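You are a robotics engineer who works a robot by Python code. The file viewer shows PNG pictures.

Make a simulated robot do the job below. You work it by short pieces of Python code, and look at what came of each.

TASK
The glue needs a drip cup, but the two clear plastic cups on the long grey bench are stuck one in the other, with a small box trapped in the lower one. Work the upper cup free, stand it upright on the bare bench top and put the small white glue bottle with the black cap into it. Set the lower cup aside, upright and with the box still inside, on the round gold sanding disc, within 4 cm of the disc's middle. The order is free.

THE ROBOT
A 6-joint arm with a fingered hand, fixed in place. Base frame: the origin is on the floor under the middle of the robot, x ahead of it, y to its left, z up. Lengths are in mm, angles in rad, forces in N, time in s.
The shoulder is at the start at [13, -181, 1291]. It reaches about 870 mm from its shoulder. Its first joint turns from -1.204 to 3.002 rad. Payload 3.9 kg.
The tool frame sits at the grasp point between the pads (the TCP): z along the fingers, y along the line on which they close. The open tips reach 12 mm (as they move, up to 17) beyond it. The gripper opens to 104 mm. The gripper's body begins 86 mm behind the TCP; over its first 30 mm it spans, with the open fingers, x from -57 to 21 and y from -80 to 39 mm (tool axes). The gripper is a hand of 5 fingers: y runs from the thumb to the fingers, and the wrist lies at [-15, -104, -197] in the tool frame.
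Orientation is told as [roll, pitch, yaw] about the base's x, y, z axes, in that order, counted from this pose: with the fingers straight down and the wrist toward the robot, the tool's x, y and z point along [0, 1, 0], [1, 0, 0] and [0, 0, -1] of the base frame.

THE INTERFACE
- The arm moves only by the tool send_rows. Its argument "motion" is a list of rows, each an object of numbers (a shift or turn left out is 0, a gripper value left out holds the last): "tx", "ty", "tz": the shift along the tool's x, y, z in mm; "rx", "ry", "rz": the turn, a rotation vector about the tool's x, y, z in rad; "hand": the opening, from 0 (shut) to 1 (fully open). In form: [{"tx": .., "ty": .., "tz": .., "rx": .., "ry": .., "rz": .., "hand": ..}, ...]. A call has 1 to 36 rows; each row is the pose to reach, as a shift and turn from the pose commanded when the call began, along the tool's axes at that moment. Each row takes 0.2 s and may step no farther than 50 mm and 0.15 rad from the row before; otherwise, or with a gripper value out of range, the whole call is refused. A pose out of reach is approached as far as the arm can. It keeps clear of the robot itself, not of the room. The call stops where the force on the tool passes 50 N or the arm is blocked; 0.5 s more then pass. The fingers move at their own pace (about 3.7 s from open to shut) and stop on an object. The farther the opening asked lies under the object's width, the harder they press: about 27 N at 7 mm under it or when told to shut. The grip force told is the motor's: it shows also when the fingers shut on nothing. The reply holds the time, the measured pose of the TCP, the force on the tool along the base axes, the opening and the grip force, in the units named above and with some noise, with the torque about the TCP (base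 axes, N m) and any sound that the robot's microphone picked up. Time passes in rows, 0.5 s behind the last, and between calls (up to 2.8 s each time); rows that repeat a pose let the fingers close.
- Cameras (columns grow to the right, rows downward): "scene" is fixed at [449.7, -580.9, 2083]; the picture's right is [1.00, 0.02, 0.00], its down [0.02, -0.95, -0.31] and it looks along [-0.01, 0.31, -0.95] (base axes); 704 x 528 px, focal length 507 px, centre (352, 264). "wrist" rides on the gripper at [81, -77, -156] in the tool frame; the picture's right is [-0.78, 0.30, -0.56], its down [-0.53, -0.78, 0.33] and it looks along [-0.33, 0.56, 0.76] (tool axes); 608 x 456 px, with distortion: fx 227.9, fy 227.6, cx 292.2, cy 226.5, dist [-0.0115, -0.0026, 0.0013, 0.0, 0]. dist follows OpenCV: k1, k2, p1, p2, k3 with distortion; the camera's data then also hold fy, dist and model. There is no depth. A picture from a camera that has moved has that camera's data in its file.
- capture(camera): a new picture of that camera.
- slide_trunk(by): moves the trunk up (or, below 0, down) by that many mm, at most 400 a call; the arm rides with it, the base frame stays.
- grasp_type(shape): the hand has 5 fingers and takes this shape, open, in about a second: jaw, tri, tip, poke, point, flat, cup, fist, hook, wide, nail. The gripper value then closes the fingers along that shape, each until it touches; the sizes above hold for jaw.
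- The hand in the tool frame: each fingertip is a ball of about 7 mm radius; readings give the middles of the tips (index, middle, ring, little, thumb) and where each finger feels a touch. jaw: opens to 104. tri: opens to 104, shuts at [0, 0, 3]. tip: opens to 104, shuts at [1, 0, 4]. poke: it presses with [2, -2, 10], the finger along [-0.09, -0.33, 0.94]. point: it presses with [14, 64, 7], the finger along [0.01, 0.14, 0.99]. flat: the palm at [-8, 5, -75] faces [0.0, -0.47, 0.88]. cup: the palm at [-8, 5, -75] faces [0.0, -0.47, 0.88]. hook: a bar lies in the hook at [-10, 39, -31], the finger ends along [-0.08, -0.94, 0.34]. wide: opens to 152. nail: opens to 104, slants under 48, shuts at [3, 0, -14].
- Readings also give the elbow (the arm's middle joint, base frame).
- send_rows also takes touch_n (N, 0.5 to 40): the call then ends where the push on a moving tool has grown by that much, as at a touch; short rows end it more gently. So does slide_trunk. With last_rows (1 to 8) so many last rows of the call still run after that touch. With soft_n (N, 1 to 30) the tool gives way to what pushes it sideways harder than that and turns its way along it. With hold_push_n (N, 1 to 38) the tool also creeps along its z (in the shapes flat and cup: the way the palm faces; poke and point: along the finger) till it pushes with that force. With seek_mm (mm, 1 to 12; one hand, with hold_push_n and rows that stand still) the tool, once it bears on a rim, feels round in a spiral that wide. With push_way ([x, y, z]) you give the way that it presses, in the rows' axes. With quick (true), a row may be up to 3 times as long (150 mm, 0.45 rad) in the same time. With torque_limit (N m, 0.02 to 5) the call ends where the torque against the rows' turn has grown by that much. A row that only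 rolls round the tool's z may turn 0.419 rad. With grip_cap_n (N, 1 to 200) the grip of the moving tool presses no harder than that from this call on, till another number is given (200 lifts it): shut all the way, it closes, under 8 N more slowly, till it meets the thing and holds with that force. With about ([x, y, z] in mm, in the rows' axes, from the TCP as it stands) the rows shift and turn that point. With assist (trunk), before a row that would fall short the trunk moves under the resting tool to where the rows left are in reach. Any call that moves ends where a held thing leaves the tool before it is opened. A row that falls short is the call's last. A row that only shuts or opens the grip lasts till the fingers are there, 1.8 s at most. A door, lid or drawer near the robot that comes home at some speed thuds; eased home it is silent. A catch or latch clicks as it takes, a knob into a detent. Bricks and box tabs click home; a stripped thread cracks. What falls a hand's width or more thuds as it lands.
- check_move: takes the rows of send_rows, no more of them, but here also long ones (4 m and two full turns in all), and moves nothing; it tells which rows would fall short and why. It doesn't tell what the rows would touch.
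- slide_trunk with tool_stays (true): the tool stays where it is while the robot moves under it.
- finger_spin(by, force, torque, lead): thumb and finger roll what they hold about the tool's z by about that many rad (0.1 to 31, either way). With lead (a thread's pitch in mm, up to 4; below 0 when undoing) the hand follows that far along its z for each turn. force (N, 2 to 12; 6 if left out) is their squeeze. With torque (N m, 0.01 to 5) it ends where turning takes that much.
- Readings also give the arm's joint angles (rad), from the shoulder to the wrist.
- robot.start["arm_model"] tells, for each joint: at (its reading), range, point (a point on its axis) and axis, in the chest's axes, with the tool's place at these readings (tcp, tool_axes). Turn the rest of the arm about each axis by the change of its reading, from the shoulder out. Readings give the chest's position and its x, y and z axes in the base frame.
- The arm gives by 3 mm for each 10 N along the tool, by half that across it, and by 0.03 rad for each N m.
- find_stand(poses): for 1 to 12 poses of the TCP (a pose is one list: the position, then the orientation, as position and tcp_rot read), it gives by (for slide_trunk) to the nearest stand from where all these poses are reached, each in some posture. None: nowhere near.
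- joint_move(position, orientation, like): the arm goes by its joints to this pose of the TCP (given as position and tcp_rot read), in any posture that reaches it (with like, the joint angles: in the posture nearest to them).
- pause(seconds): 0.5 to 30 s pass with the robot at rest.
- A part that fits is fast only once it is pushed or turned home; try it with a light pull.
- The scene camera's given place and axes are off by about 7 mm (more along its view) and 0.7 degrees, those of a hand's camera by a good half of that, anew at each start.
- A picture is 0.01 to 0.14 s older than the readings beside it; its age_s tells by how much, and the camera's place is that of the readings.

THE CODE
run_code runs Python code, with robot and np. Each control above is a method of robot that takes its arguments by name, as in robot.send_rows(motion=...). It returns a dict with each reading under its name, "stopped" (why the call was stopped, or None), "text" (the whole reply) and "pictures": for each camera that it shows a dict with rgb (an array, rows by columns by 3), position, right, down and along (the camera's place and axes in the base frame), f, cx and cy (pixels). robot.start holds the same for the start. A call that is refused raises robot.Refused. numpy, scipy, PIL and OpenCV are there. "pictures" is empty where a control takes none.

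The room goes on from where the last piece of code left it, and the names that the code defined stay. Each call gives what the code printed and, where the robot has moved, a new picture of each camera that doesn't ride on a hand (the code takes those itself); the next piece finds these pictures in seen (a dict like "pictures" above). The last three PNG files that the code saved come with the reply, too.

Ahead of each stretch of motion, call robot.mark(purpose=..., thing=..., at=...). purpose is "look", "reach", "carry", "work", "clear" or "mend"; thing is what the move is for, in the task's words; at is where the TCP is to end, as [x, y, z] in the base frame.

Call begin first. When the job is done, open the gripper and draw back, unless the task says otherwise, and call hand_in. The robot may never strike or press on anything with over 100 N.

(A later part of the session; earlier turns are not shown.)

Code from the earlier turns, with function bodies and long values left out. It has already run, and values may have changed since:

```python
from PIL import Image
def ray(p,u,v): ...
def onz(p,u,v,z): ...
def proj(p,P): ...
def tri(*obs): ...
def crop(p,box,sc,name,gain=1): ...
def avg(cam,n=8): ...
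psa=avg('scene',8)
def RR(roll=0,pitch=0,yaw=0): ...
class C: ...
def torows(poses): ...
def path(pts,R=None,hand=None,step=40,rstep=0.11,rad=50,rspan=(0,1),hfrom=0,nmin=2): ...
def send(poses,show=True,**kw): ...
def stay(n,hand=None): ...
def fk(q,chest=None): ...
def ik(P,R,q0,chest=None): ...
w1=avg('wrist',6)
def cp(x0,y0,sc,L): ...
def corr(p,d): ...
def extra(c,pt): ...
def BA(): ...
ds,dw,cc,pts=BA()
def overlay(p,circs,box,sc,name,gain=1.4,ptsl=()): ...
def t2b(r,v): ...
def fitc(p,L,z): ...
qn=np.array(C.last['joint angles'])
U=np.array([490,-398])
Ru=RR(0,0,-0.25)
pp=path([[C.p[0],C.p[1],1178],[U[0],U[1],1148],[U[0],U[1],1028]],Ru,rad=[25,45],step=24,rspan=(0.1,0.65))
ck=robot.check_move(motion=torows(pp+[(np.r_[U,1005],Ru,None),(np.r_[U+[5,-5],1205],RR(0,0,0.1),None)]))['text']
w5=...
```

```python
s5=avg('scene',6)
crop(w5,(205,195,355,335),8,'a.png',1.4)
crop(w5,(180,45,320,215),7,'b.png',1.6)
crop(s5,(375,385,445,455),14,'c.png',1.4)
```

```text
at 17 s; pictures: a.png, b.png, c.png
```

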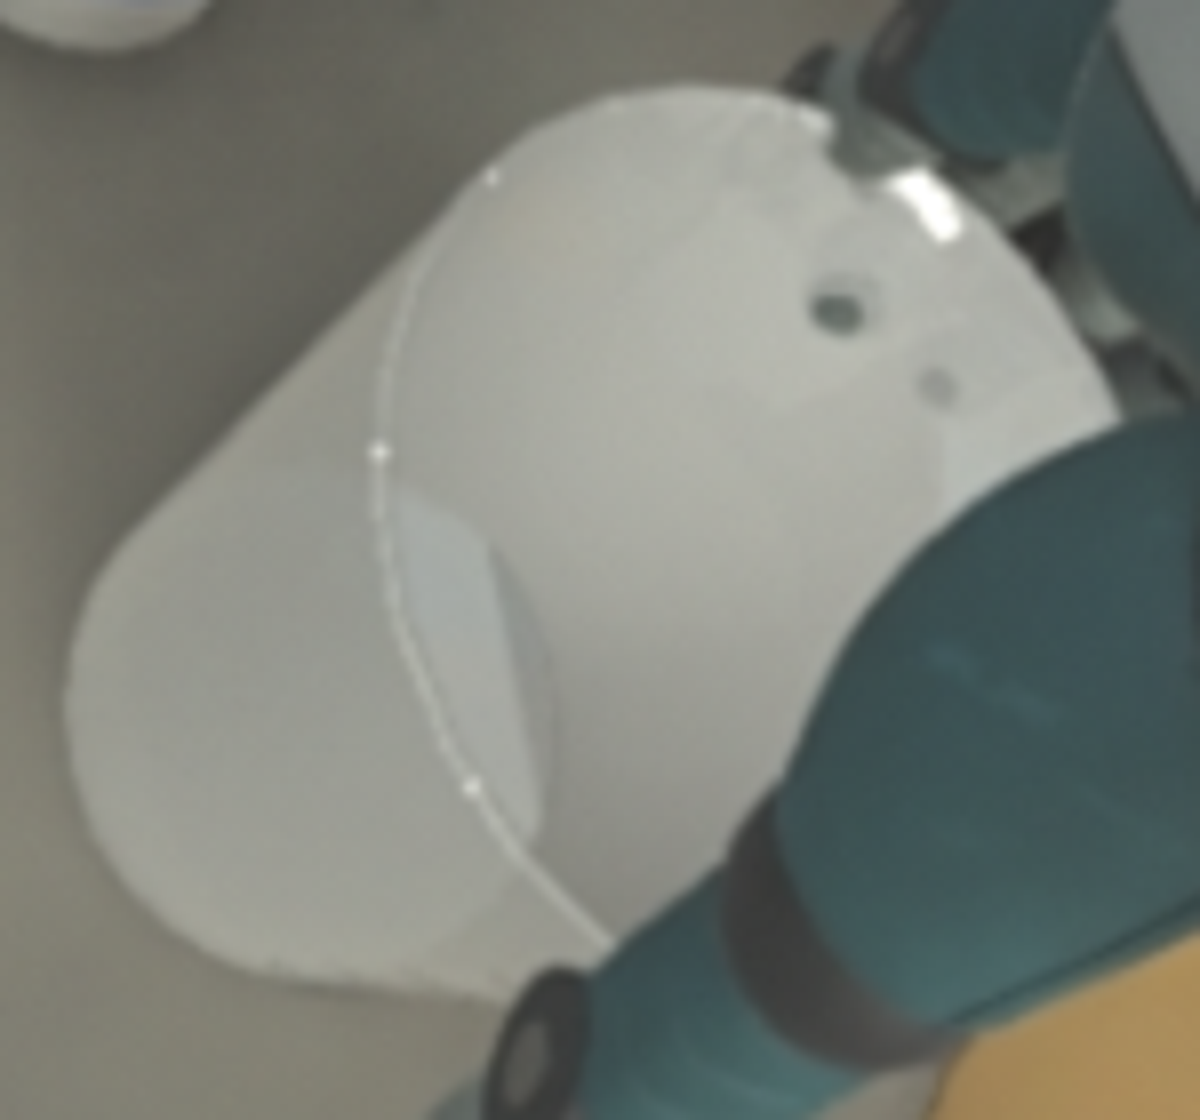

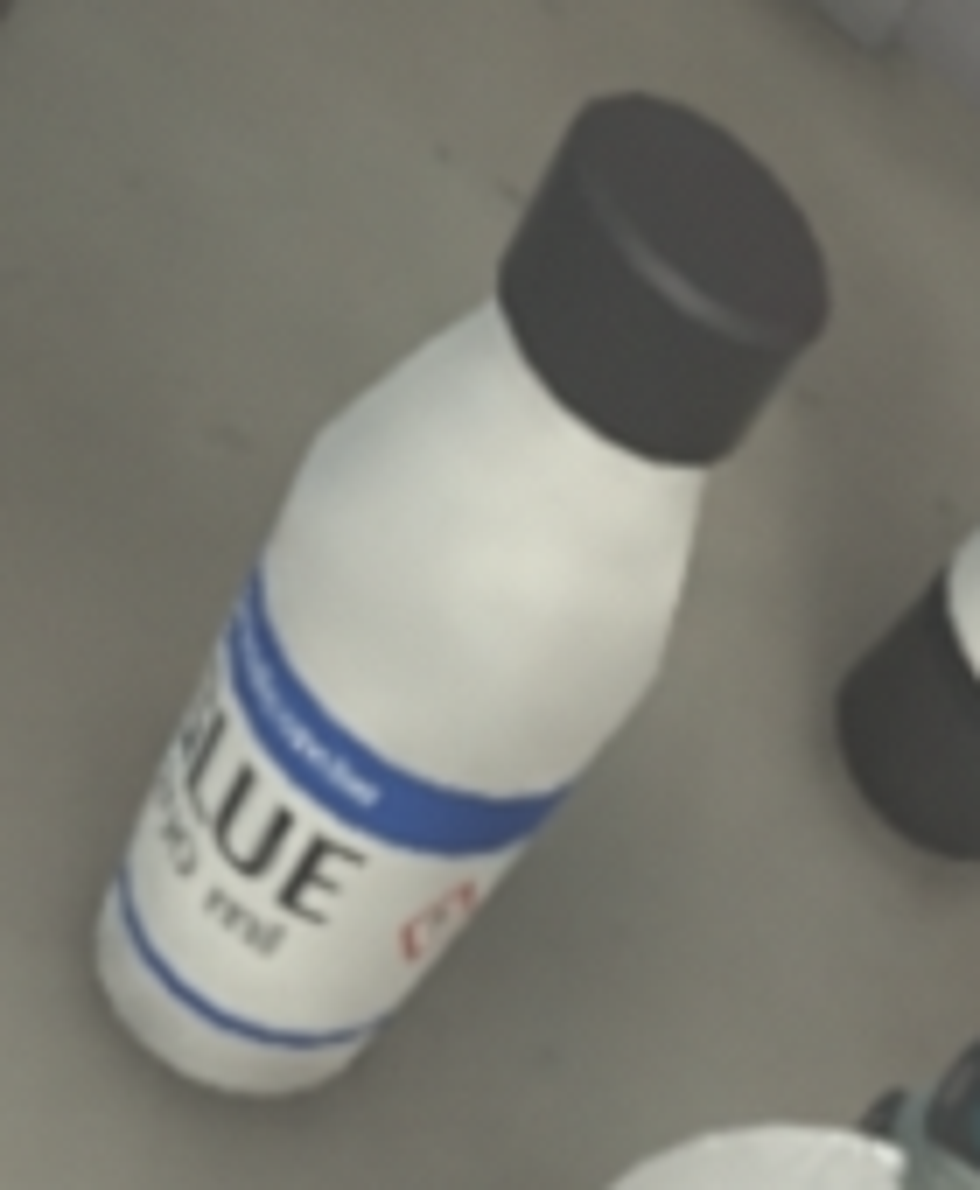

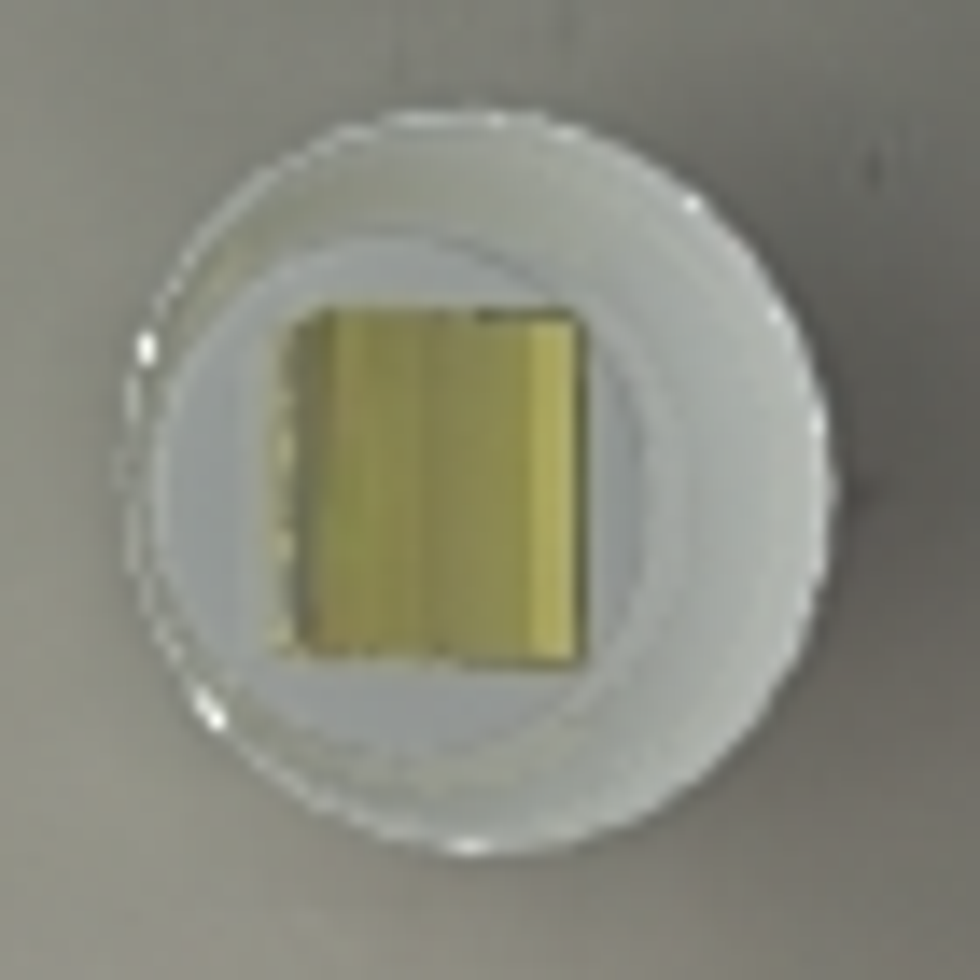

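```python
ur5=cp(205,195,8,[(700,84),(560,118),(485,175),(400,300),(371,452),(385,600),(464,790),(595,945),(1122,415),(1050,290),(965,197),(810,105)])
ub5=cp(205,195,8,[(63,700),(95,845),(190,945),(88,605),(555,700),(490,540),(540,830),(440,945)])
for z in (1030,1034,1038): print(z,'held rim',*fitc(w5,ur5,z))
print('held base',*fitc(w5,ub5,914))
lr5=cp(375,385,14,[(470,107),(837,490),(470,858),(118,470),(700,197),(205,722),(137,345),(750,730)])
print('lower rim',*fitc(s5,lr5,1033))
print('glue cap top',tri((corr(w5,dw),180+702/7,45+220/7),(corr(psa,ds),395+478/14,285+262/14)))
capb=cp(180,45,7,[(499,285),(530,360),(590,425),(690,467),(730,455)])
capt=cp(180,45,7,[(635,91),(750,150),(830,300),(765,343),(670,285),(585,185),(582,115)])
for z in (1075,1080,1085): print(z,'cap top',*fitc(w5,capt,z))
for z in (1055,1060,1065): print(z,'cap bottom',*fitc(w5,capb,z))
print('glue base',*fitc(w5,cp(180,45,7,[(96,950),(125,1025),(185,1075),(260,1096),(335,1072)]),914))
```

```text
1030 held rim [ 491.6 -403.    48.3] [-0.3 -0.   0.1  0.7  0.5  0.2 -0.5 -0.6  1.   0.1 -0.5 -0.7]
1034 held rim [ 490.  -400.1   46.9] [-0.3 -0.   0.1  0.7  0.5  0.2 -0.5 -0.6  0.9  0.1 -0.5 -0.6]
1038 held rim [ 488.3 -397.2   45.6] [-0.3 -0.   0.1  0.7  0.5  0.2 -0.5 -0.5  0.9  0.1 -0.5 -0.6]
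held base [ 489.3 -400.2   38.5] [ 0.4  0.  -0.5  0.1 -0.2 -0.3  0.8 -0.2]
lower rim [ 564.2 -556.8   50.4] [-0.   0.3  0.1 -0.2  0.   0.3 -0.  -0.4]
glue cap top (array([ 603.30253388, -333.92769527, 1077.77914652]), [0.2677863594049827, 0.2677863594049524])
1075 cap top [ 610.4 -335.6   16.3] [-0.2  0.4 -0.4  0.5 -0.5  0.4 -0.3]
1080 cap top [ 601.2 -333.7   15.4] [-0.2  0.4 -0.4  0.5 -0.4  0.4 -0.3]
1085 cap top [ 592.  -331.9   14.6] [-0.1  0.3 -0.4  0.4 -0.4  0.4 -0.2]
1055 cap bottom [ 612.5 -336.1   16.6] [ 0.1 -0.2  0.1  0.1 -0.1]
1060 cap bottom [ 604.8 -334.6   15.9] [ 0.1 -0.2  0.1  0.1 -0.1]
1065 cap bottom [ 597.1 -333.    15.2] [ 0.1 -0.2  0.1  0.  -0.1]
glue base [ 602.5 -333.7   24.6] [ 0.1 -0.1 -0.1  0.2 -0.1]
at 17 s; pictures: none, as the robot has not moved
```

```python
C.p=np.array([490,-398,1016.]); C.R=Ru
robot.mark(purpose='clear',thing='upper cup',at=[490,-398,1075])
r=send(stay(1,0.86),show=False); print(r['stopped'],r['grip_width'],r['position'],r.get('touch'))
if r['grip_width']>122:
    g=np.array([566,-551,1014.])
    pp=path([[490,-398,1078],[g[0],g[1],1078],g],RR(0,0,-0.9),rad=35,step=28,rspan=(0.12,0.82))
    ck=robot.check_move(motion=torows(pp))['text']; print(len(pp),ck)
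    if ck.startswith('every'):
        robot.mark(purpose='reach',thing='lower cup',at=g.tolist())
        r=send(pp+[(g,pp[-1][1],0.5)]*3,grip_cap_n=10)
        w6=avg('wrist',4); crop(w6,(0,0,608,456),2,'a.png',1.4)
```

```text
None 130.0 [488.4, -398.1, 1017.3] None
13 every row is in reach
fingertips at the last pose, as now bent (base frame): [[614.0, -604.0, 1020.0], [600.0, -614.0, 1019.0], [588.0, -626.0, 1023.0], [573.0, -632.0, 1043.0], [519.0, -494.0, 1021.0]]
stopped: None
clock: 23.1
position: [565.3, -550.9, 1016.5]
tcp_rot: [-0.004, 0.002, -0.897]
wrist_force: [-0.2, 0.5, 1.6]
mean force: [-0.25, 0.25, 0.3]
ft_torque: [0.0, 0.07, 0.0]
grip_width: 95.9
grip_force: 10.0
shape: wide
fingertips: [[6.3, 60.7, 1.6], [-11.4, 52.7, 3.7], [-28.1, 52.8, 0.3], [-43.0, 53.5, -16.6], [-0.3, -59.5, 1.1]]
touch: [[5.9, 47.8, -25.7], -, -, -, [2.2, -47.7, -24.3]]
joint angles: [0.752, 0.534, 0.0, 1.192, 0.019, -1.457, 0.63]
elbow: [224.7, -349.6, 1099.8]
joints allow a turn about the tool's z of: [0.873, -1.396]
trunk travel left (down, up): [-394.0, 64.0]
chest position: [-25.0, -4.5, 1290.4]
chest axes: [[0.9999, 0.0, -0.0132], [0.0, 1.0, 0.0036], [0.0132, -0.0036, 0.9999]]
at 23 s; pictures: scene, a.png
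```

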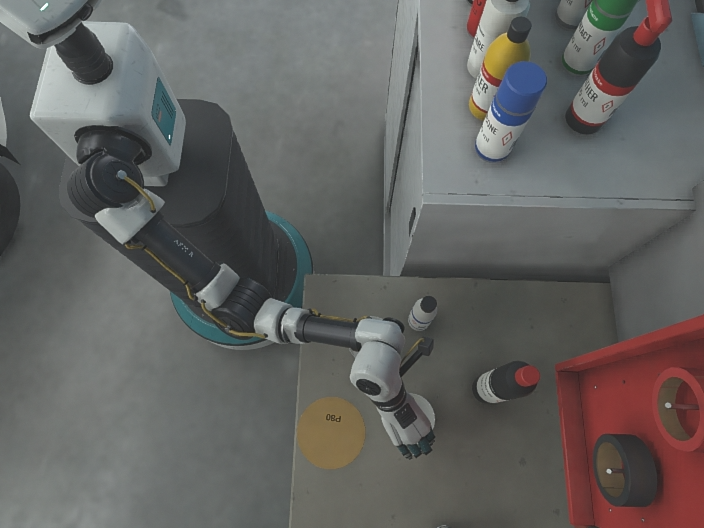

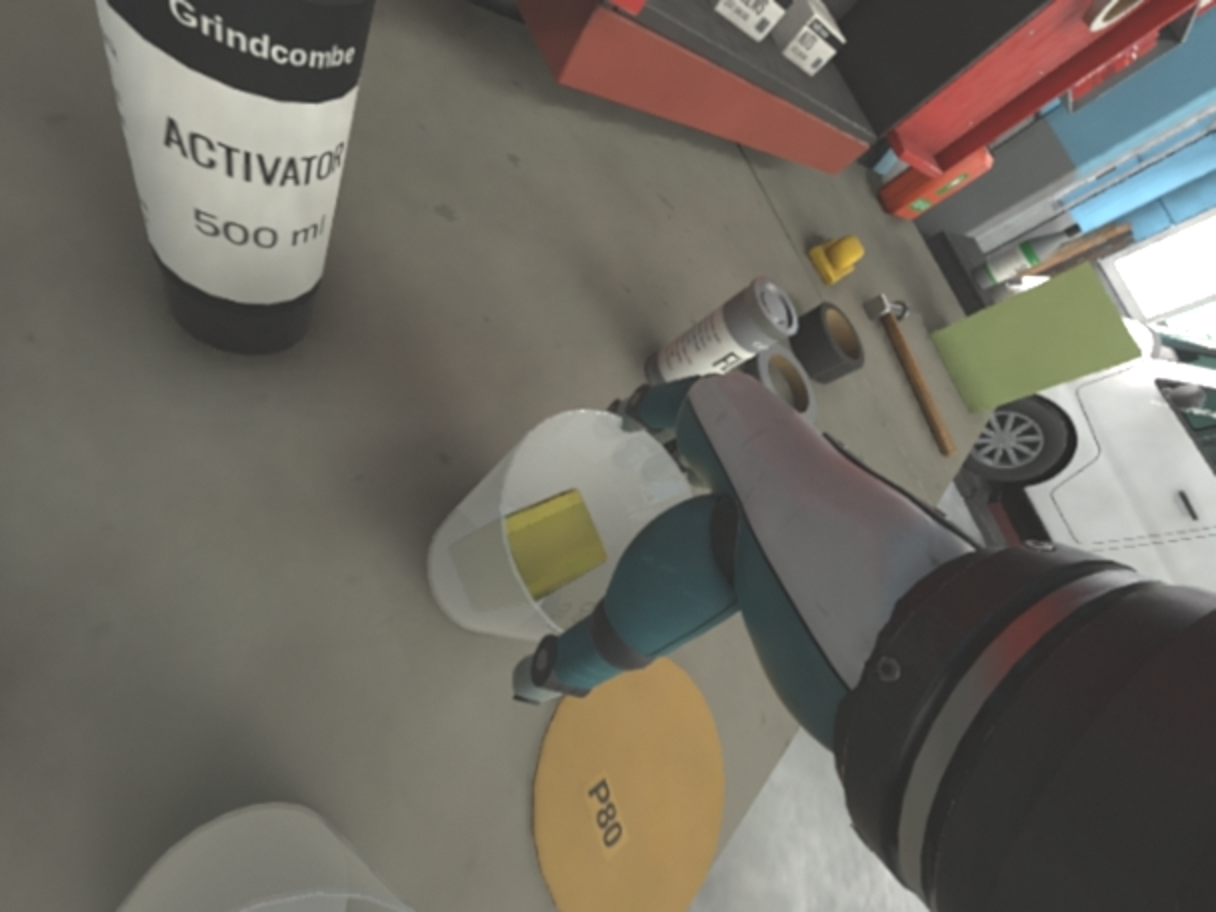

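```python
D=np.array([411,-582]); Rd=RR(0,0,-1.38)
pp=path([[C.p[0],C.p[1],1048],[D[0],D[1],1048],[D[0],D[1],1025]],Rd,rad=[20,20],step=18,rspan=(0.1,0.85))
ck=robot.check_move(motion=torows(pp+[(np.r_[D,1005],Rd,None),(np.r_[D,1080],Rd,None)]))['text']; print(len(pp),ck)
if ck.startswith('every'):
    robot.mark(purpose='carry',thing='lower cup with the box',at=[410,-582,1017])
    r=send(pp)
    w7=avg('wrist',3)
    if r['stopped'] is None and r['grip_width']>90 and r['wrist_force'][2]<2.5:
        r=send([(np.r_[D,1025-2.5*i],C.R,None) for i in range(1,9)],touch_n=2.5)
    w8=avg('wrist',4)
    crop(w8,(100,130,420,420),4,'a.png',1.4)
```

```text
15 every row is in reach
fingertips at the last pose, as now bent (base frame): [[426.0, -640.0, 1079.0], [408.0, -636.0, 1077.0], [392.0, -639.0, 1081.0], [377.0, -642.0, 1098.0], [398.0, -523.0, 1080.0]]
stopped: None
clock: 26.5
position: [409.4, -582.7, 1026.5]
tcp_rot: [0.003, -0.002, -1.377]
wrist_force: [0.3, -0.4, -0.5]
ft_torque: [-0.02, 0.02, -0.01]
grip_width: 103.4
grip_force: 10.2
shape: wide
fingertips: [[6.1, 58.4, 2.8], [-11.4, 52.7, 3.7], [-28.1, 52.8, 0.3], [-43.0, 53.5, -16.6], [-0.3, -59.5, 1.1]]
touch: [[6.9, 45.4, -24.5], -, -, -, [2.1, -46.2, -23.9]]
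joint angles: [0.237, 0.939, 0.0, 1.754, 0.307, -1.808, 1.339]
elbow: [85.7, -450.2, 1105.4]
joints allow a turn about the tool's z of: [0.349, -0.175]
trunk travel left (down, up): [-394.0, 64.0]
chest position: [-25.4, -5.3, 1290.5]
chest axes: [[0.9999, 0.0001, -0.0124], [0.0, 1.0, 0.0041], [0.0124, -0.0041, 0.9999]]
stopped: stopped in row 6: the force on the tool changed by as much as was asked; the commanded pose now lies on the row's line, as far along as the tool got
clock: 28.1
position: [409.1, -582.0, 1018.0]
tcp_rot: [0.002, 0.0, -1.379]
wrist_force: [0.3, 0.0, 0.0]
ft_torque: [0.03, 0.0, 0.01]
grip_width: 103.4
grip_force: 10.3
shape: wide
fingertips: [[6.1, 58.4, 2.8], [-11.4, 52.7, 3.7], [-28.1, 52.8, 0.3], [-43.0, 53.5, -16.6], [-0.7, -61.1, -0.1]]
touch: [[6.5, 45.9, -23.8], -, -, -, [2.6, -47.1, -24.2]]
joint angles: [0.225, 0.929, 0.0, 1.745, 0.297, -1.791, 1.342]
elbow: [85.2, -447.6, 1103.6]
joints allow a turn about the tool's z of: [0.349, -0.175]
trunk travel left (down, up): [-394.0, 64.0]
chest position: [-25.5, -5.2, 1290.5]
chest axes: [[0.9999, 0.0001, -0.0123], [0.0, 1.0, 0.0041], [0.0123, -0.0041, 0.9999]]
stopped in row 6: the force on the tool changed by as much as was asked; the commanded pose now lies on the row's line, as far along as the tool got
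at 28 s; pictures: scene, a.png
```

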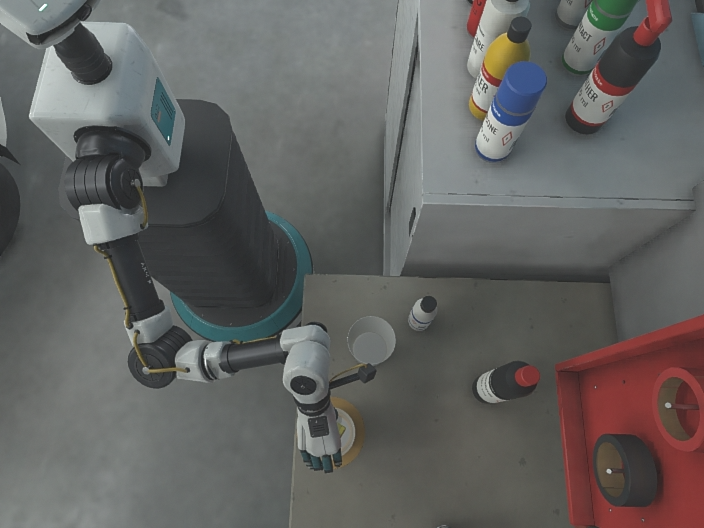

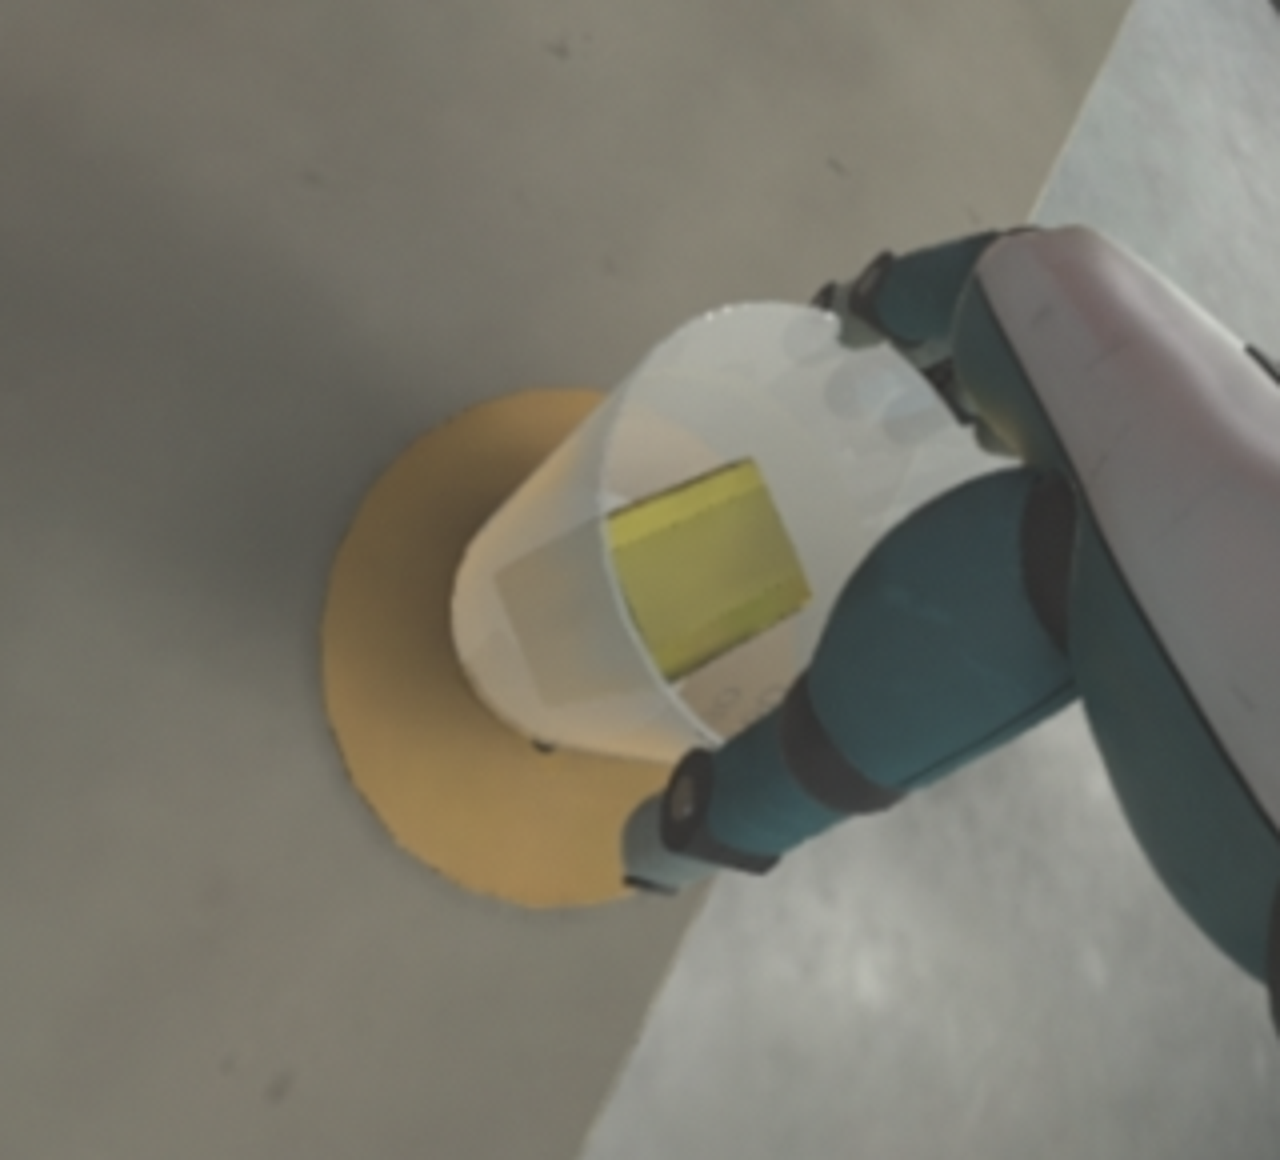

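```python
print('rim',*fitc(w8,cp(100,130,4,[(770,301),(700,318),(640,365),(605,440),(599,510),(620,605),(668,692),(712,745),(985,452),(935,385),(835,317)]),1032))
print('base',*fitc(w8,cp(100,130,4,[(451,610),(462,662),(495,712),(540,742),(460,565),(620,497)]),915))
print('disc',*fitc(w8,cp(100,130,4,[(560,389),(430,432),(345,535),(322,640),(350,775),(440,875),(550,909),(625,899)]),913))
s8=avg('scene',6); crop(s8,(335,305,405,375),14,'c.png',1.4)
Cp,CR=C.p,C.R
C.p=np.array([411,-582,1016.5]); C.R=Rd
Rg=RR(0,0,0.1)
pp=path([[411,-582,1072],[530,-470,1130],[603,-334,1145]],Rg,rad=[25,70],step=35,rspan=(0.13,1))
q=np.array(C.last['joint angles'])
for P,R,h in pp:
    q,e=ik(P,R,q); print(P.round(),q.round(2),round(e,1),fk(q)[2][3].round(),(P+R@[81,-77,-156]).round())
print(robot.check_move(motion=torows(pp))['text'])
```

```text
rim [ 405.6 -587.2   49.9] [-0.5 -0.1  0.9  1.2  0.8 -0.2 -1.  -0.6  1.8 -0.5 -1.7]
base [ 410.2 -585.1   37.5] [ 0.3 -0.4 -0.4  0.5  0.2 -0.1]
disc [ 403.6 -584.9   74.5] [-0.  -0.1  0.2 -0.2  0.   0.  -0.   0. ]
[ 411. -582. 1019.] [ 0.24  0.92  0.    1.72  0.29 -1.78  1.33] 0.0 [  88. -445. 1103.] [ 476. -491. 1175.]
[ 411. -582. 1026.] [ 0.25  0.93 -0.    1.73  0.3  -1.8   1.32] 0.0 [  89. -446. 1106.] [ 476. -491. 1182.]
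[ 411. -582. 1038.] [ 0.27  0.94 -0.    1.74  0.31 -1.82  1.32] 0.0 [  92. -449. 1111.] [ 476. -491. 1194.]
[ 411. -582. 1055.] [ 0.3   0.95 -0.    1.75  0.33 -1.86  1.3 ] 0.0 [  97. -451. 1117.] [ 476. -491. 1211.]
[ 419. -574. 1073.] [ 0.36  0.93 -0.    1.76  0.32 -1.89  1.23] 0.0 [ 108. -448. 1117.] [ 479. -480. 1229.]
[ 434. -560. 1083.] [ 0.42  0.88 -0.    1.76  0.29 -1.88  1.11] 0.0 [ 124. -438. 1111.] [ 484. -460. 1239.]
[ 450. -545. 1091.] [ 0.47  0.83 -0.    1.76  0.26 -1.87  0.99] 0.0 [ 140. -426. 1105.] [ 489. -440. 1247.]
[ 466. -530. 1099.] [ 0.53  0.78 -0.    1.75  0.24 -1.86  0.88] 0.0 [ 157. -414. 1102.] [ 494. -422. 1255.]
[ 482. -515. 1107.] [ 0.59  0.72 -0.    1.74  0.23 -1.85  0.77] 0.0 [ 173. -401. 1100.] [ 499. -404. 1263.]
[ 498. -499. 1114.] [ 0.64  0.68 -0.    1.72  0.23 -1.85  0.66] 0.0 [ 189. -389. 1100.] [ 503. -388. 1270.]
[ 513. -483. 1120.] [ 0.68  0.63 -0.    1.7   0.23 -1.84  0.56] 0.0 [ 204. -376. 1102.] [ 506. -371. 1276.]
[ 527. -465. 1126.] [ 0.73  0.58 -0.    1.69  0.24 -1.83  0.47] 0.0 [ 217. -364. 1103.] [ 508. -355. 1282.]
[ 540. -447. 1131.] [ 0.77  0.54 -0.    1.67  0.26 -1.83  0.38] 0.0 [ 229. -352. 1106.] [ 510. -339. 1287.]
[ 552. -427. 1134.] [ 0.8   0.5  -0.    1.65  0.27 -1.82  0.29] 0.0 [ 241. -340. 1108.] [ 511. -323. 1290.]
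[ 564. -407. 1137.] [ 0.83  0.46 -0.    1.63  0.29 -1.82  0.21] 0.0 [ 251. -327. 1111.] [ 512. -308. 1293.]
[ 575. -387. 1139.] [ 0.86  0.41 -0.    1.61  0.31 -1.82  0.13] 0.0 [ 260. -315. 1114.] [ 513. -294. 1295.]
[ 585. -368. 1141.] [ 0.89  0.38 -0.    1.58  0.33 -1.82  0.05] 0.0 [ 269. -304. 1118.] [ 514. -281. 1297.]
[ 593. -353. 1143.] [ 0.91  0.35 -0.    1.56  0.35 -1.81 -0.01] 0.0 [ 276. -295. 1123.] [ 516. -272. 1299.]
[ 598. -342. 1144.] [ 0.93  0.33 -0.    1.54  0.36 -1.81 -0.05] 0.0 [ 281. -289. 1126.] [ 517. -266. 1300.]
[ 602. -336. 1145.] [ 0.94  0.32 -0.    1.52  0.37 -1.81 -0.07] 0.0 [ 283. -285. 1128.] [ 518. -262. 1301.]
[ 603. -334. 1145.] [ 0.95  0.31 -0.    1.52  0.37 -1.81 -0.08] 0.0 [ 284. -284. 1129.] [ 518. -261. 1301.]
every row is in reach
fingertips at the last pose, as now bent (base frame): [[658.0, -322.0, 1143.0], [655.0, -340.0, 1142.0], [657.0, -356.0, 1146.0], [658.0, -371.0, 1163.0], [541.0, -340.0, 1145.0]]
at 28 s; pictures: scene, c.png
```

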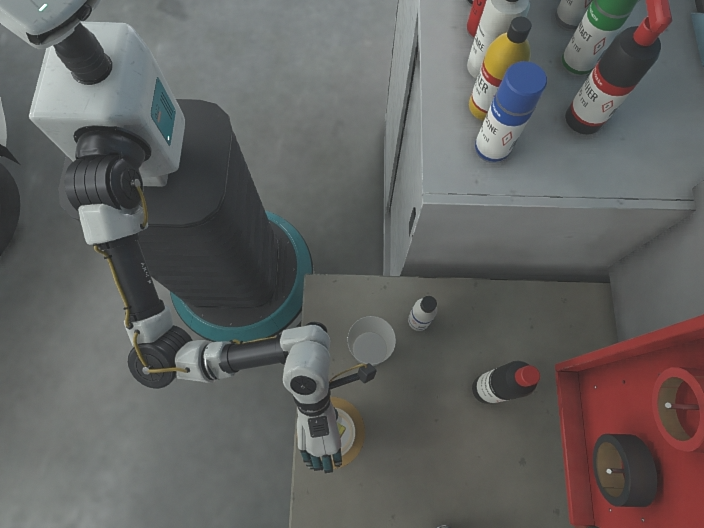

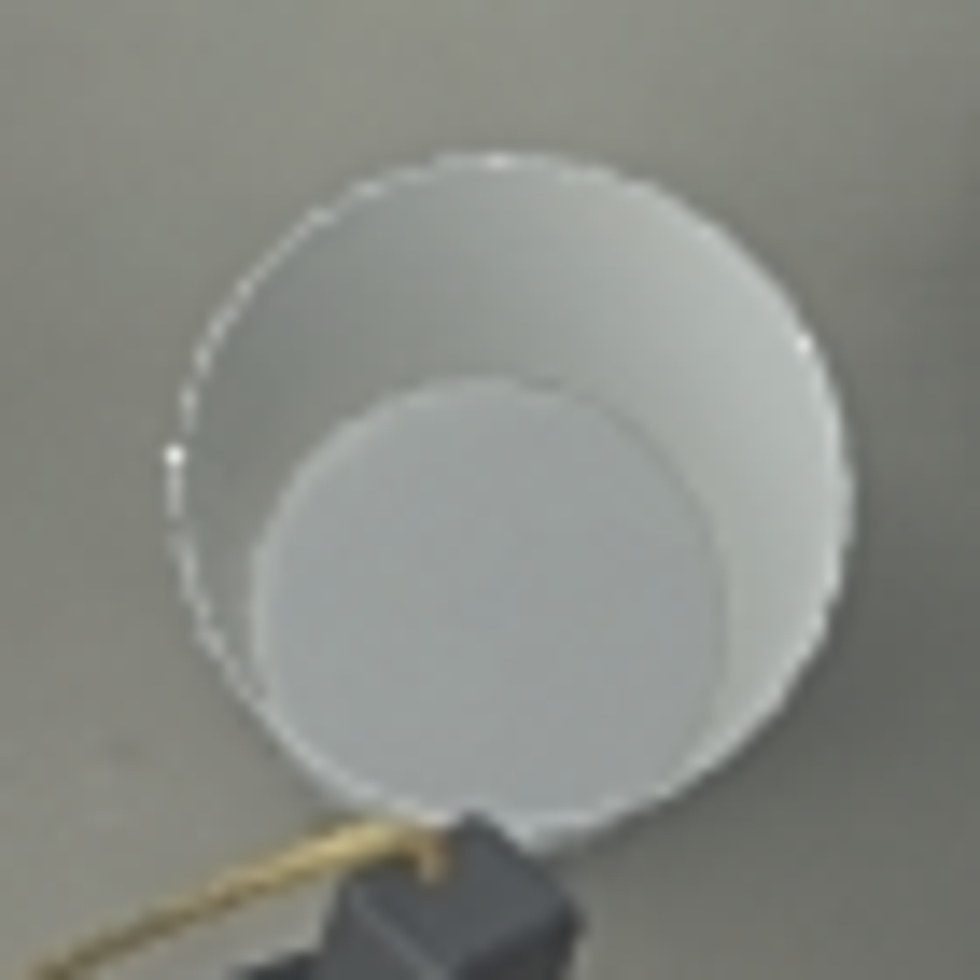

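```python
print('upper cup',*fitc(s8,cp(335,305,14,[(500,151),(856,500),(167,460),(530,845),(810,340),(255,275),(750,755),(280,750)]),1031))
robot.mark(purpose='clear',thing='lower cup with the box',at=[411,-582,1072])
r=send(stay(1,0.86),show=False); print(r['stopped'],r['grip_width'],r['position'],r.get('touch'))
if r['grip_width']>122:
    robot.mark(purpose='reach',thing='glue bottle',at=[603,-332,1073])
    r=send(path([[411,-582,1072],[530,-470,1130],[604,-332,1130]],Rg,rad=[25,70],step=35,rspan=(0.13,1)))
    if r['stopped'] is None:
        r=robot.grasp_type(shape='tri'); print(r['text'])
    w9=avg('wrist',4)
    overlay(w9,[[603,-334,1079,15.5],[603,-334,913,24.6],[490,-401,1031,49.5]],(100,130,450,430),4,'a.png')
```

```text
upper cup [ 489.3 -403.    50.9] [ 0.9 -0.1  0.3  0.1 -0.6 -0.7  0.3 -0.2]
None 131.0 [408.8, -582.0, 1018.9] None
stopped: None
clock: 34.2
position: [603.8, -331.7, 1131.6]
tcp_rot: [-0.001, -0.001, 0.1]
wrist_force: [0.3, 0.4, 0.6]
ft_torque: [-0.02, 0.01, 0.02]
grip_width: 130.5
grip_force: 0.1
shape: wide
fingertips: [[6.4, 72.3, -6.0], [-10.5, 72.2, -4.4], [-28.0, 74.0, -7.8], [-41.9, 66.2, -26.1], [0.4, -72.7, -5.9]]
joint angles: [0.918, 0.302, 0.0, 1.541, 0.358, -1.801, -0.077]
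elbow: [276.8, -278.0, 1119.0]
joints allow a turn about the tool's z of: [1.745, -1.222]
trunk travel left (down, up): [-394.0, 64.0]
chest position: [-25.9, -4.0, 1290.4]
chest axes: [[0.9999, 0.0001, -0.0135], [0.0, 1.0, 0.0028], [0.0135, -0.0028, 0.9999]]
clock: 35.2
position: [603.8, -331.9, 1131.7]
tcp_rot: [-0.002, -0.002, 0.097]
wrist_force: [0.1, 0.2, 0.1]
ft_torque: [0.02, 0.02, -0.03]
grip_width: 100.9
grip_force: 0.0
shape: tri
fingertips: [[7.7, 57.2, 3.9], [-8.7, 59.7, 4.2], [-26.2, -6.2, -53.4], [-37.3, -9.6, -55.4], [1.1, -60.0, 0.4]]
joint angles: [0.918, 0.302, 0.0, 1.541, 0.356, -1.801, -0.077]
elbow: [276.8, -278.0, 1119.0]
trunk travel left (down, up): [-394.0, 64.0]
chest position: [-25.9, -4.0, 1290.4]
chest axes: [[0.9999, 0.0, -0.0135], [0.0, 1.0, 0.0028], [0.0135, -0.0028, 0.9999]]
at 35 s; pictures: scene, a.png
```

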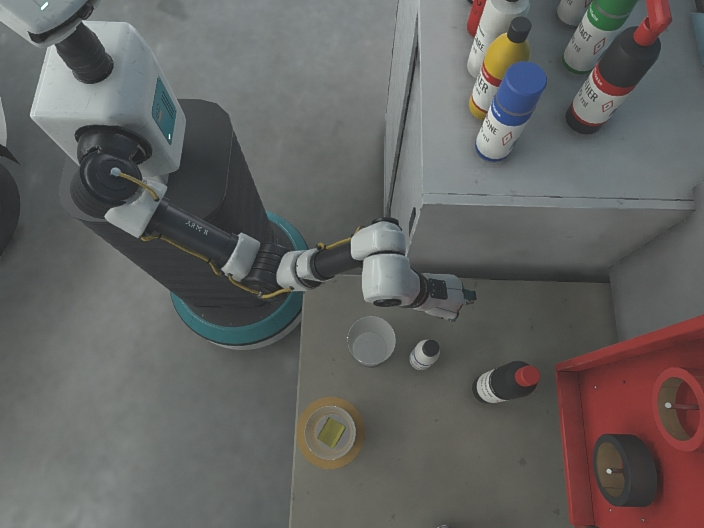

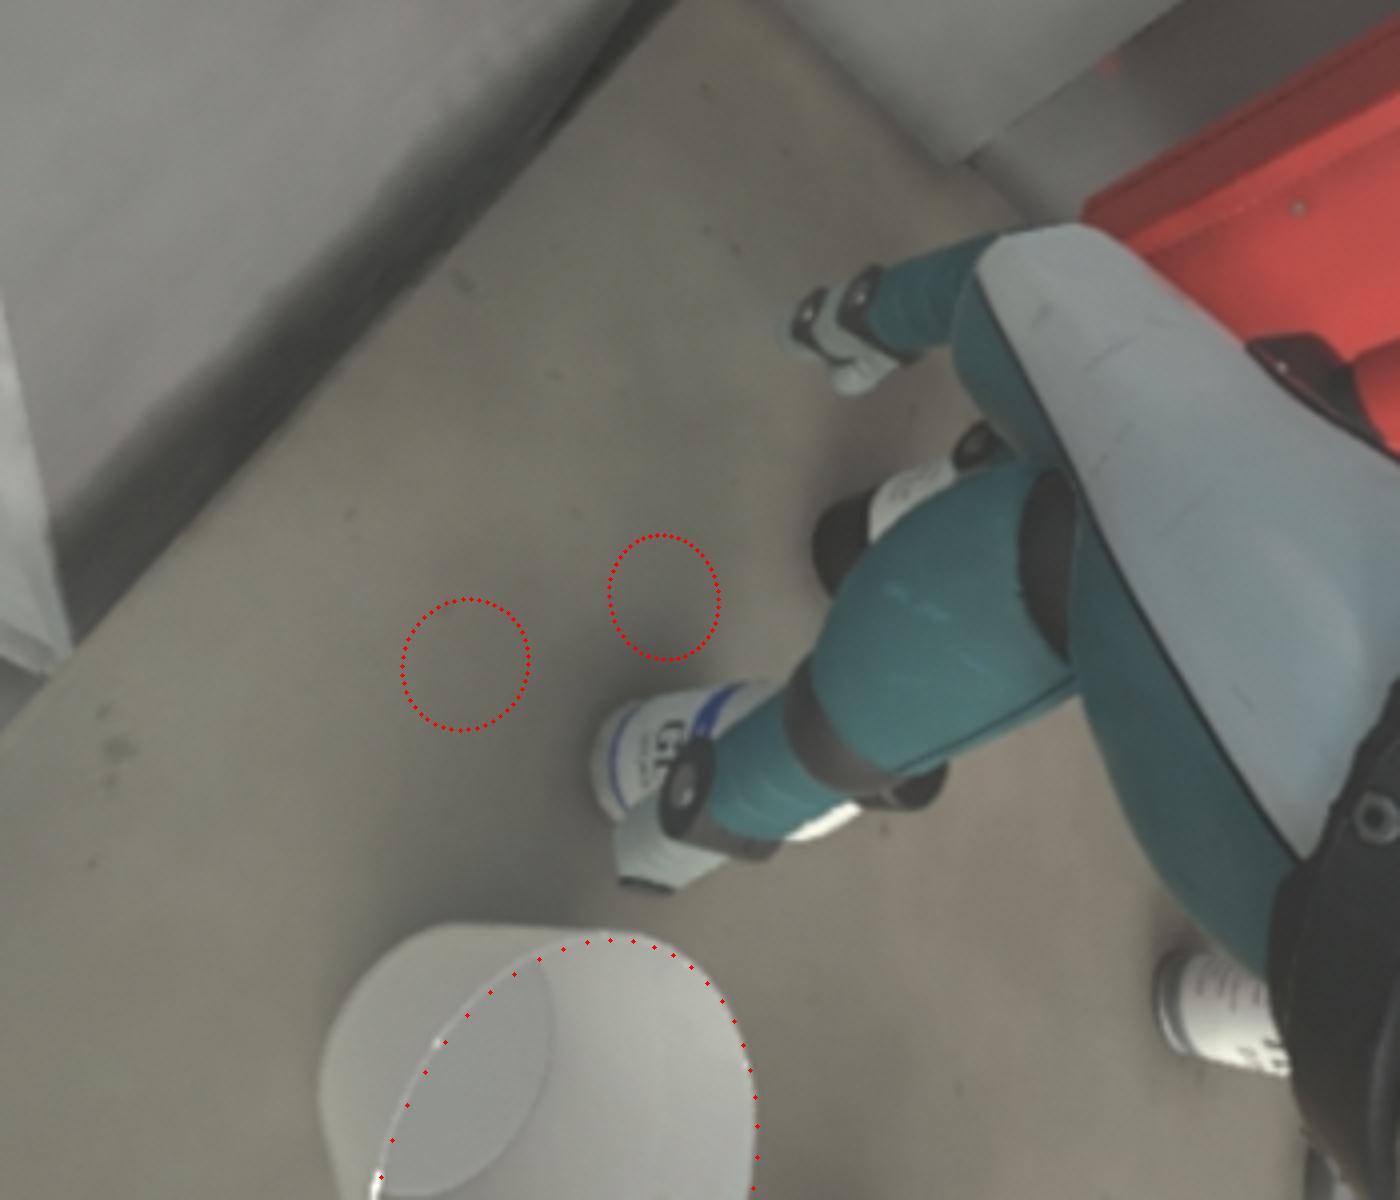

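```python
s9=avg('scene',6); w9b=avg('wrist',4)
crop(s9,(395,325,455,385),14,'a.png',1.4)
crop(w9b,(235,280,355,360),9,'b.png',1.6)
d=np.abs(s9['rgb']-psa['rgb']).max(2); Image.fromarray(np.clip(d*5,0,255).astype(np.uint8)).save('c.png')
print(np.abs(w9b['rgb']-w9['rgb'])[290:345,240:345].mean(), np.abs(w9b['rgb']-w9['rgb'])[100:200,140:245].mean())
```

```text
4.2398556998557 4.929468253968254
at 35 s; pictures: a.png, b.png, c.png
```

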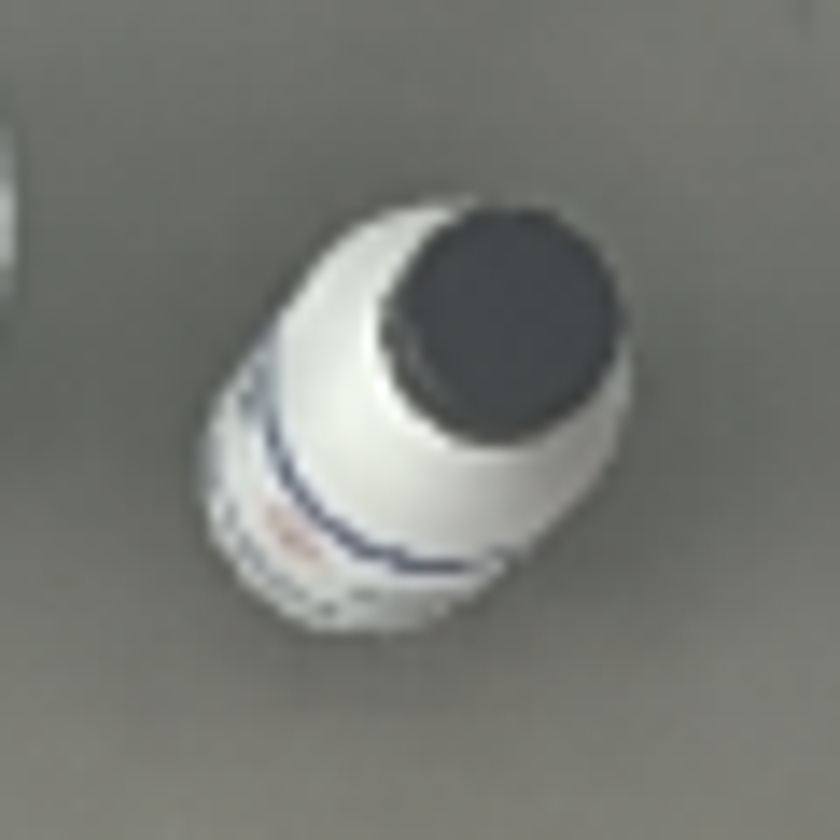

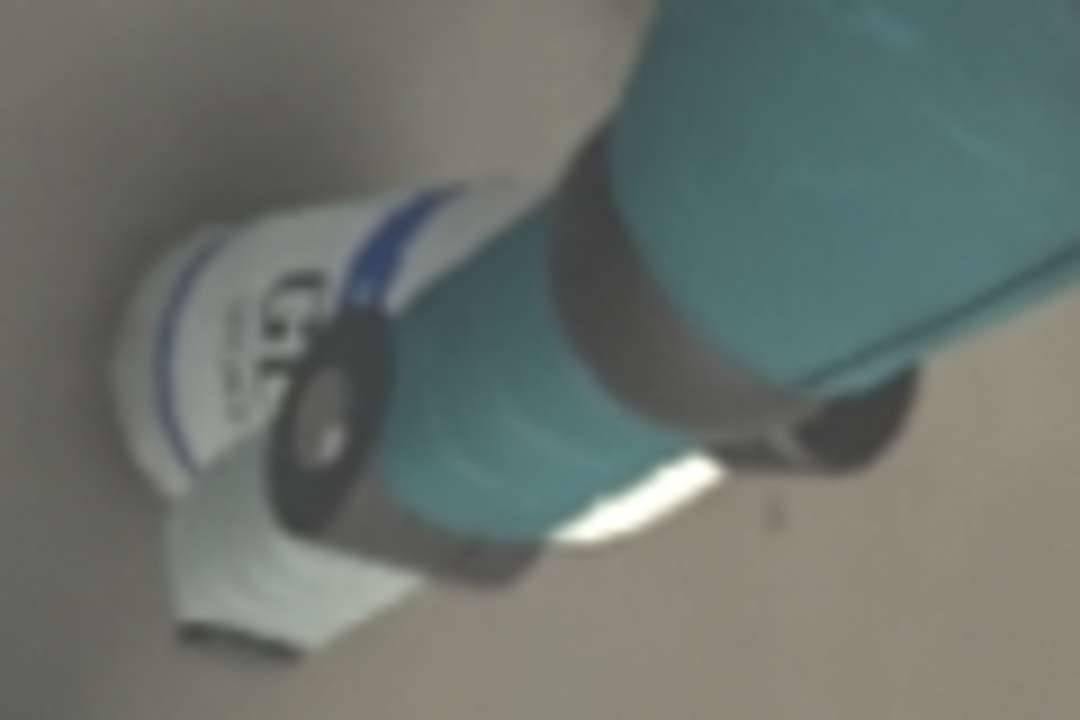

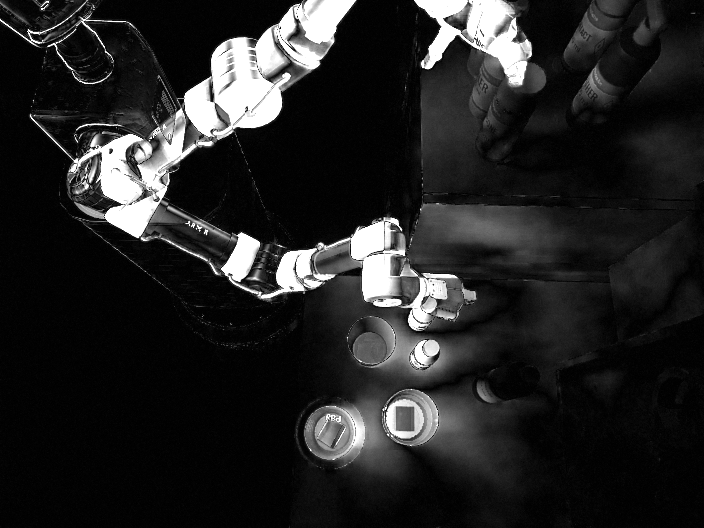

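```python
G=onz(corr(s9,ds),395+513/14,325+318/14,1078); print(G)
print('base',*fitc(w9b,cp(235,280,9,[(110,370),(122,445),(160,492),(130,290),(190,232)]),914))
pre=np.array([G[0]+0.5,G[1]+0.5,1104])
robot.mark(purpose='reach',thing='glue bottle',at=[round(G[0]),round(G[1]),1073])
r=send(path([[pre[0],pre[1],1122],pre],hand=0.6,rad=18,step=17))
w10=avg('wrist',4)
overlay(w10,[[G[0],G[1],1079,15.5],[G[0],G[1],913,24.6]],(190,200,350,350),7,'a.png')
```

```text
[ 605.73882712 -422.85023506 1078.        ]
base [ 606.6 -420.    25.6] [-0.3  0.2 -0.1  0.1 -0. ]
stopped: None
clock: 37.4
position: [606.6, -422.7, 1104.9]
tcp_rot: [-0.002, -0.003, 0.097]
wrist_force: [0.1, 0.7, 1.5]
ft_torque: [-0.01, -0.04, 0.03]
grip_width: 62.2
grip_force: 0.1
shape: tri
fingertips: [[8.4, 38.3, 3.7], [-9.1, 38.0, 4.3], [-25.2, -7.1, -55.8], [-35.7, -8.7, -61.8], [0.1, -39.8, 2.4]]
joint angles: [0.911, 0.494, 0.0, 1.367, 0.534, -1.648, -0.173]
elbow: [257.3, -337.8, 1133.3]
joints allow a turn about the tool's z of: [2.094, -0.873]
trunk travel left (down, up): [-394.0, 64.0]
chest position: [-24.7, -5.9, 1291.6]
chest axes: [[0.9999, 0.0, -0.0134], [0.0, 1.0, 0.0032], [0.0134, -0.0032, 0.9999]]
at 37 s; pictures: scene, a.png
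```

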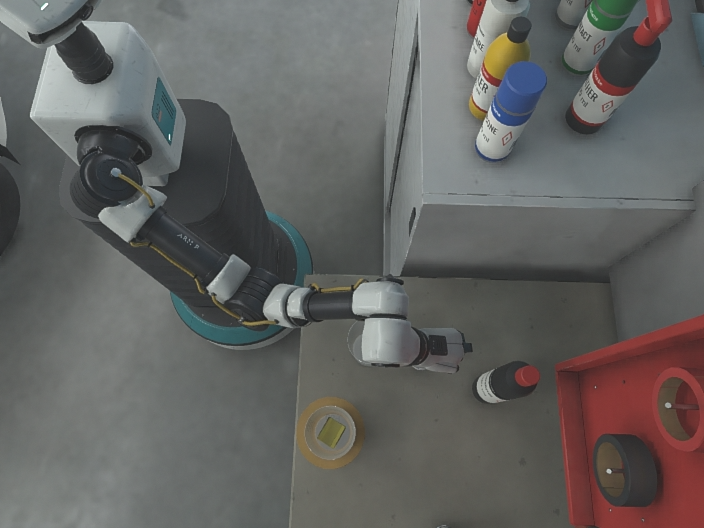

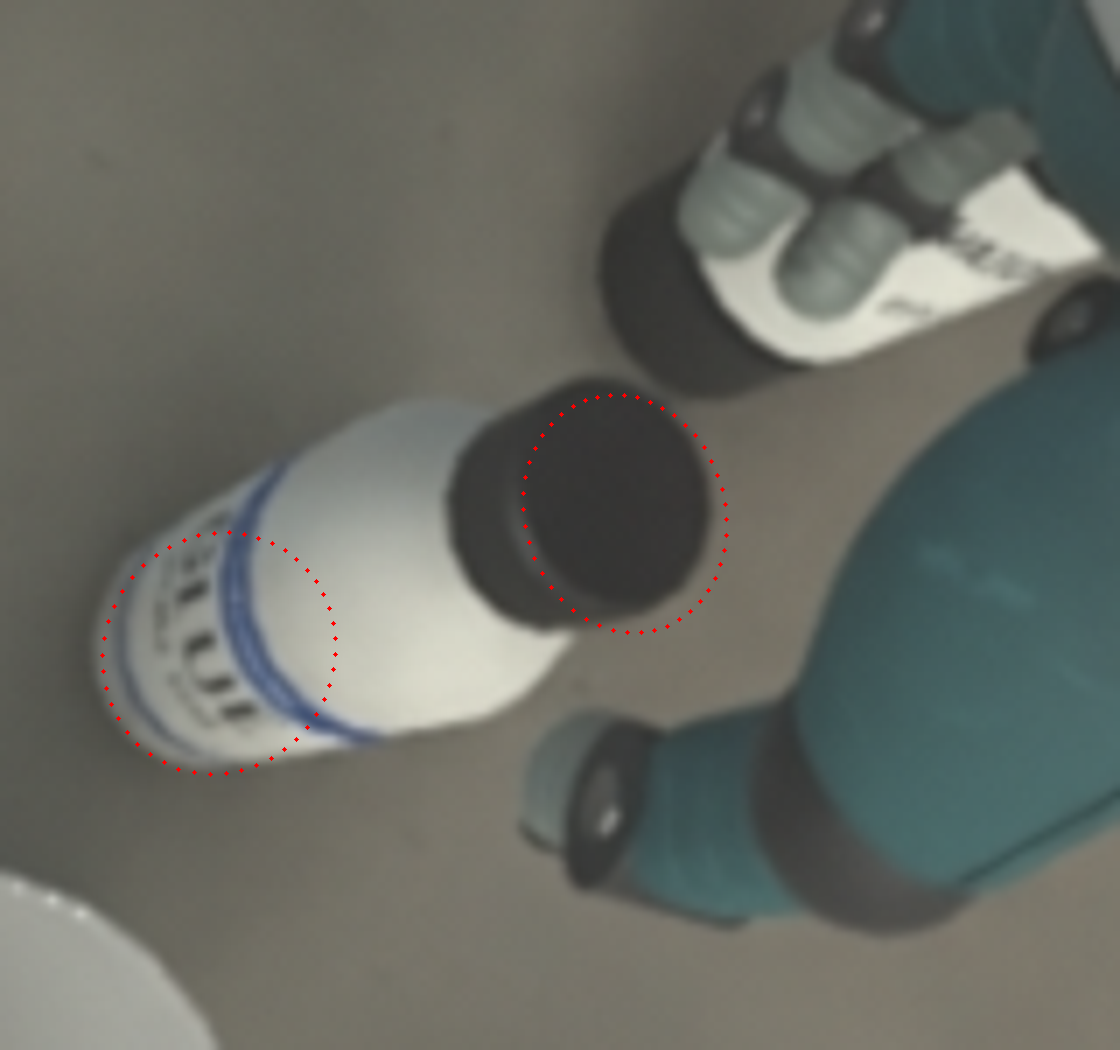

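```python
ct=cp(190,200,7,[(600,376),(670,410),(711,510),(680,590),(620,615),(550,585),(510,500),(530,410)])
for z in (1076,1079,1082): print(z,*fitc(w10,ct,z))
c,_=fitc(w10,ct,1078)
g=np.array([c[0],c[1]-0.3,1072.])
robot.mark(purpose='reach',thing='glue bottle',at=g.round().tolist())
r=send(path([g],hand=0.48,step=12)+[(g,C.R,0.1)]*3,grip_cap_n=15)
w11=avg('wrist',4)
crop(w11,(100,130,450,456),4,'a.png',1.4)
```

```text
1076 [ 608.  -420.9   15.7] [ 0.2 -0.3 -0.1  0.1  0.1 -0.  -0.3  0.2]
1079 [ 606.5 -419.7   15.5] [ 0.2 -0.3 -0.1  0.1  0.1 -0.  -0.3  0.2]
1082 [ 605.  -418.5   15.2] [ 0.2 -0.3 -0.1  0.1  0.1 -0.  -0.3  0.2]
stopped: None
clock: 40.8
position: [606.0, -421.2, 1071.5]
tcp_rot: [-0.002, -0.002, 0.097]
wrist_force: [-0.8, -0.7, 0.0]
mean force: [-0.02, -0.02, -0.04]
ft_torque: [-0.05, 0.0, -0.03]
grip_width: 27.6
grip_force: 14.4
shape: tri
fingertips: [[8.4, 20.4, 2.6], [-9.0, 18.7, 3.3], [-24.8, -5.2, -66.1], [-36.6, -6.5, -70.9], [0.4, -19.7, 2.3]]
touch: [[7.2, 15.9, 1.5], [-4.6, 14.8, 7.2], -, -, [0.5, -15.0, 2.5]]
joint angles: [0.84, 0.492, 0.0, 1.377, 0.539, -1.585, -0.173]
elbow: [246.5, -338.0, 1116.7]
joints allow a turn about the tool's z of: [2.094, -0.873]
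trunk travel left (down, up): [-394.0, 64.0]
chest position: [-24.3, -6.2, 1291.6]
chest axes: [[0.9999, 0.0, -0.0137], [0.0, 1.0, 0.0035], [0.0137, -0.0035, 0.9999]]
at 41 s; pictures: scene, a.png
```

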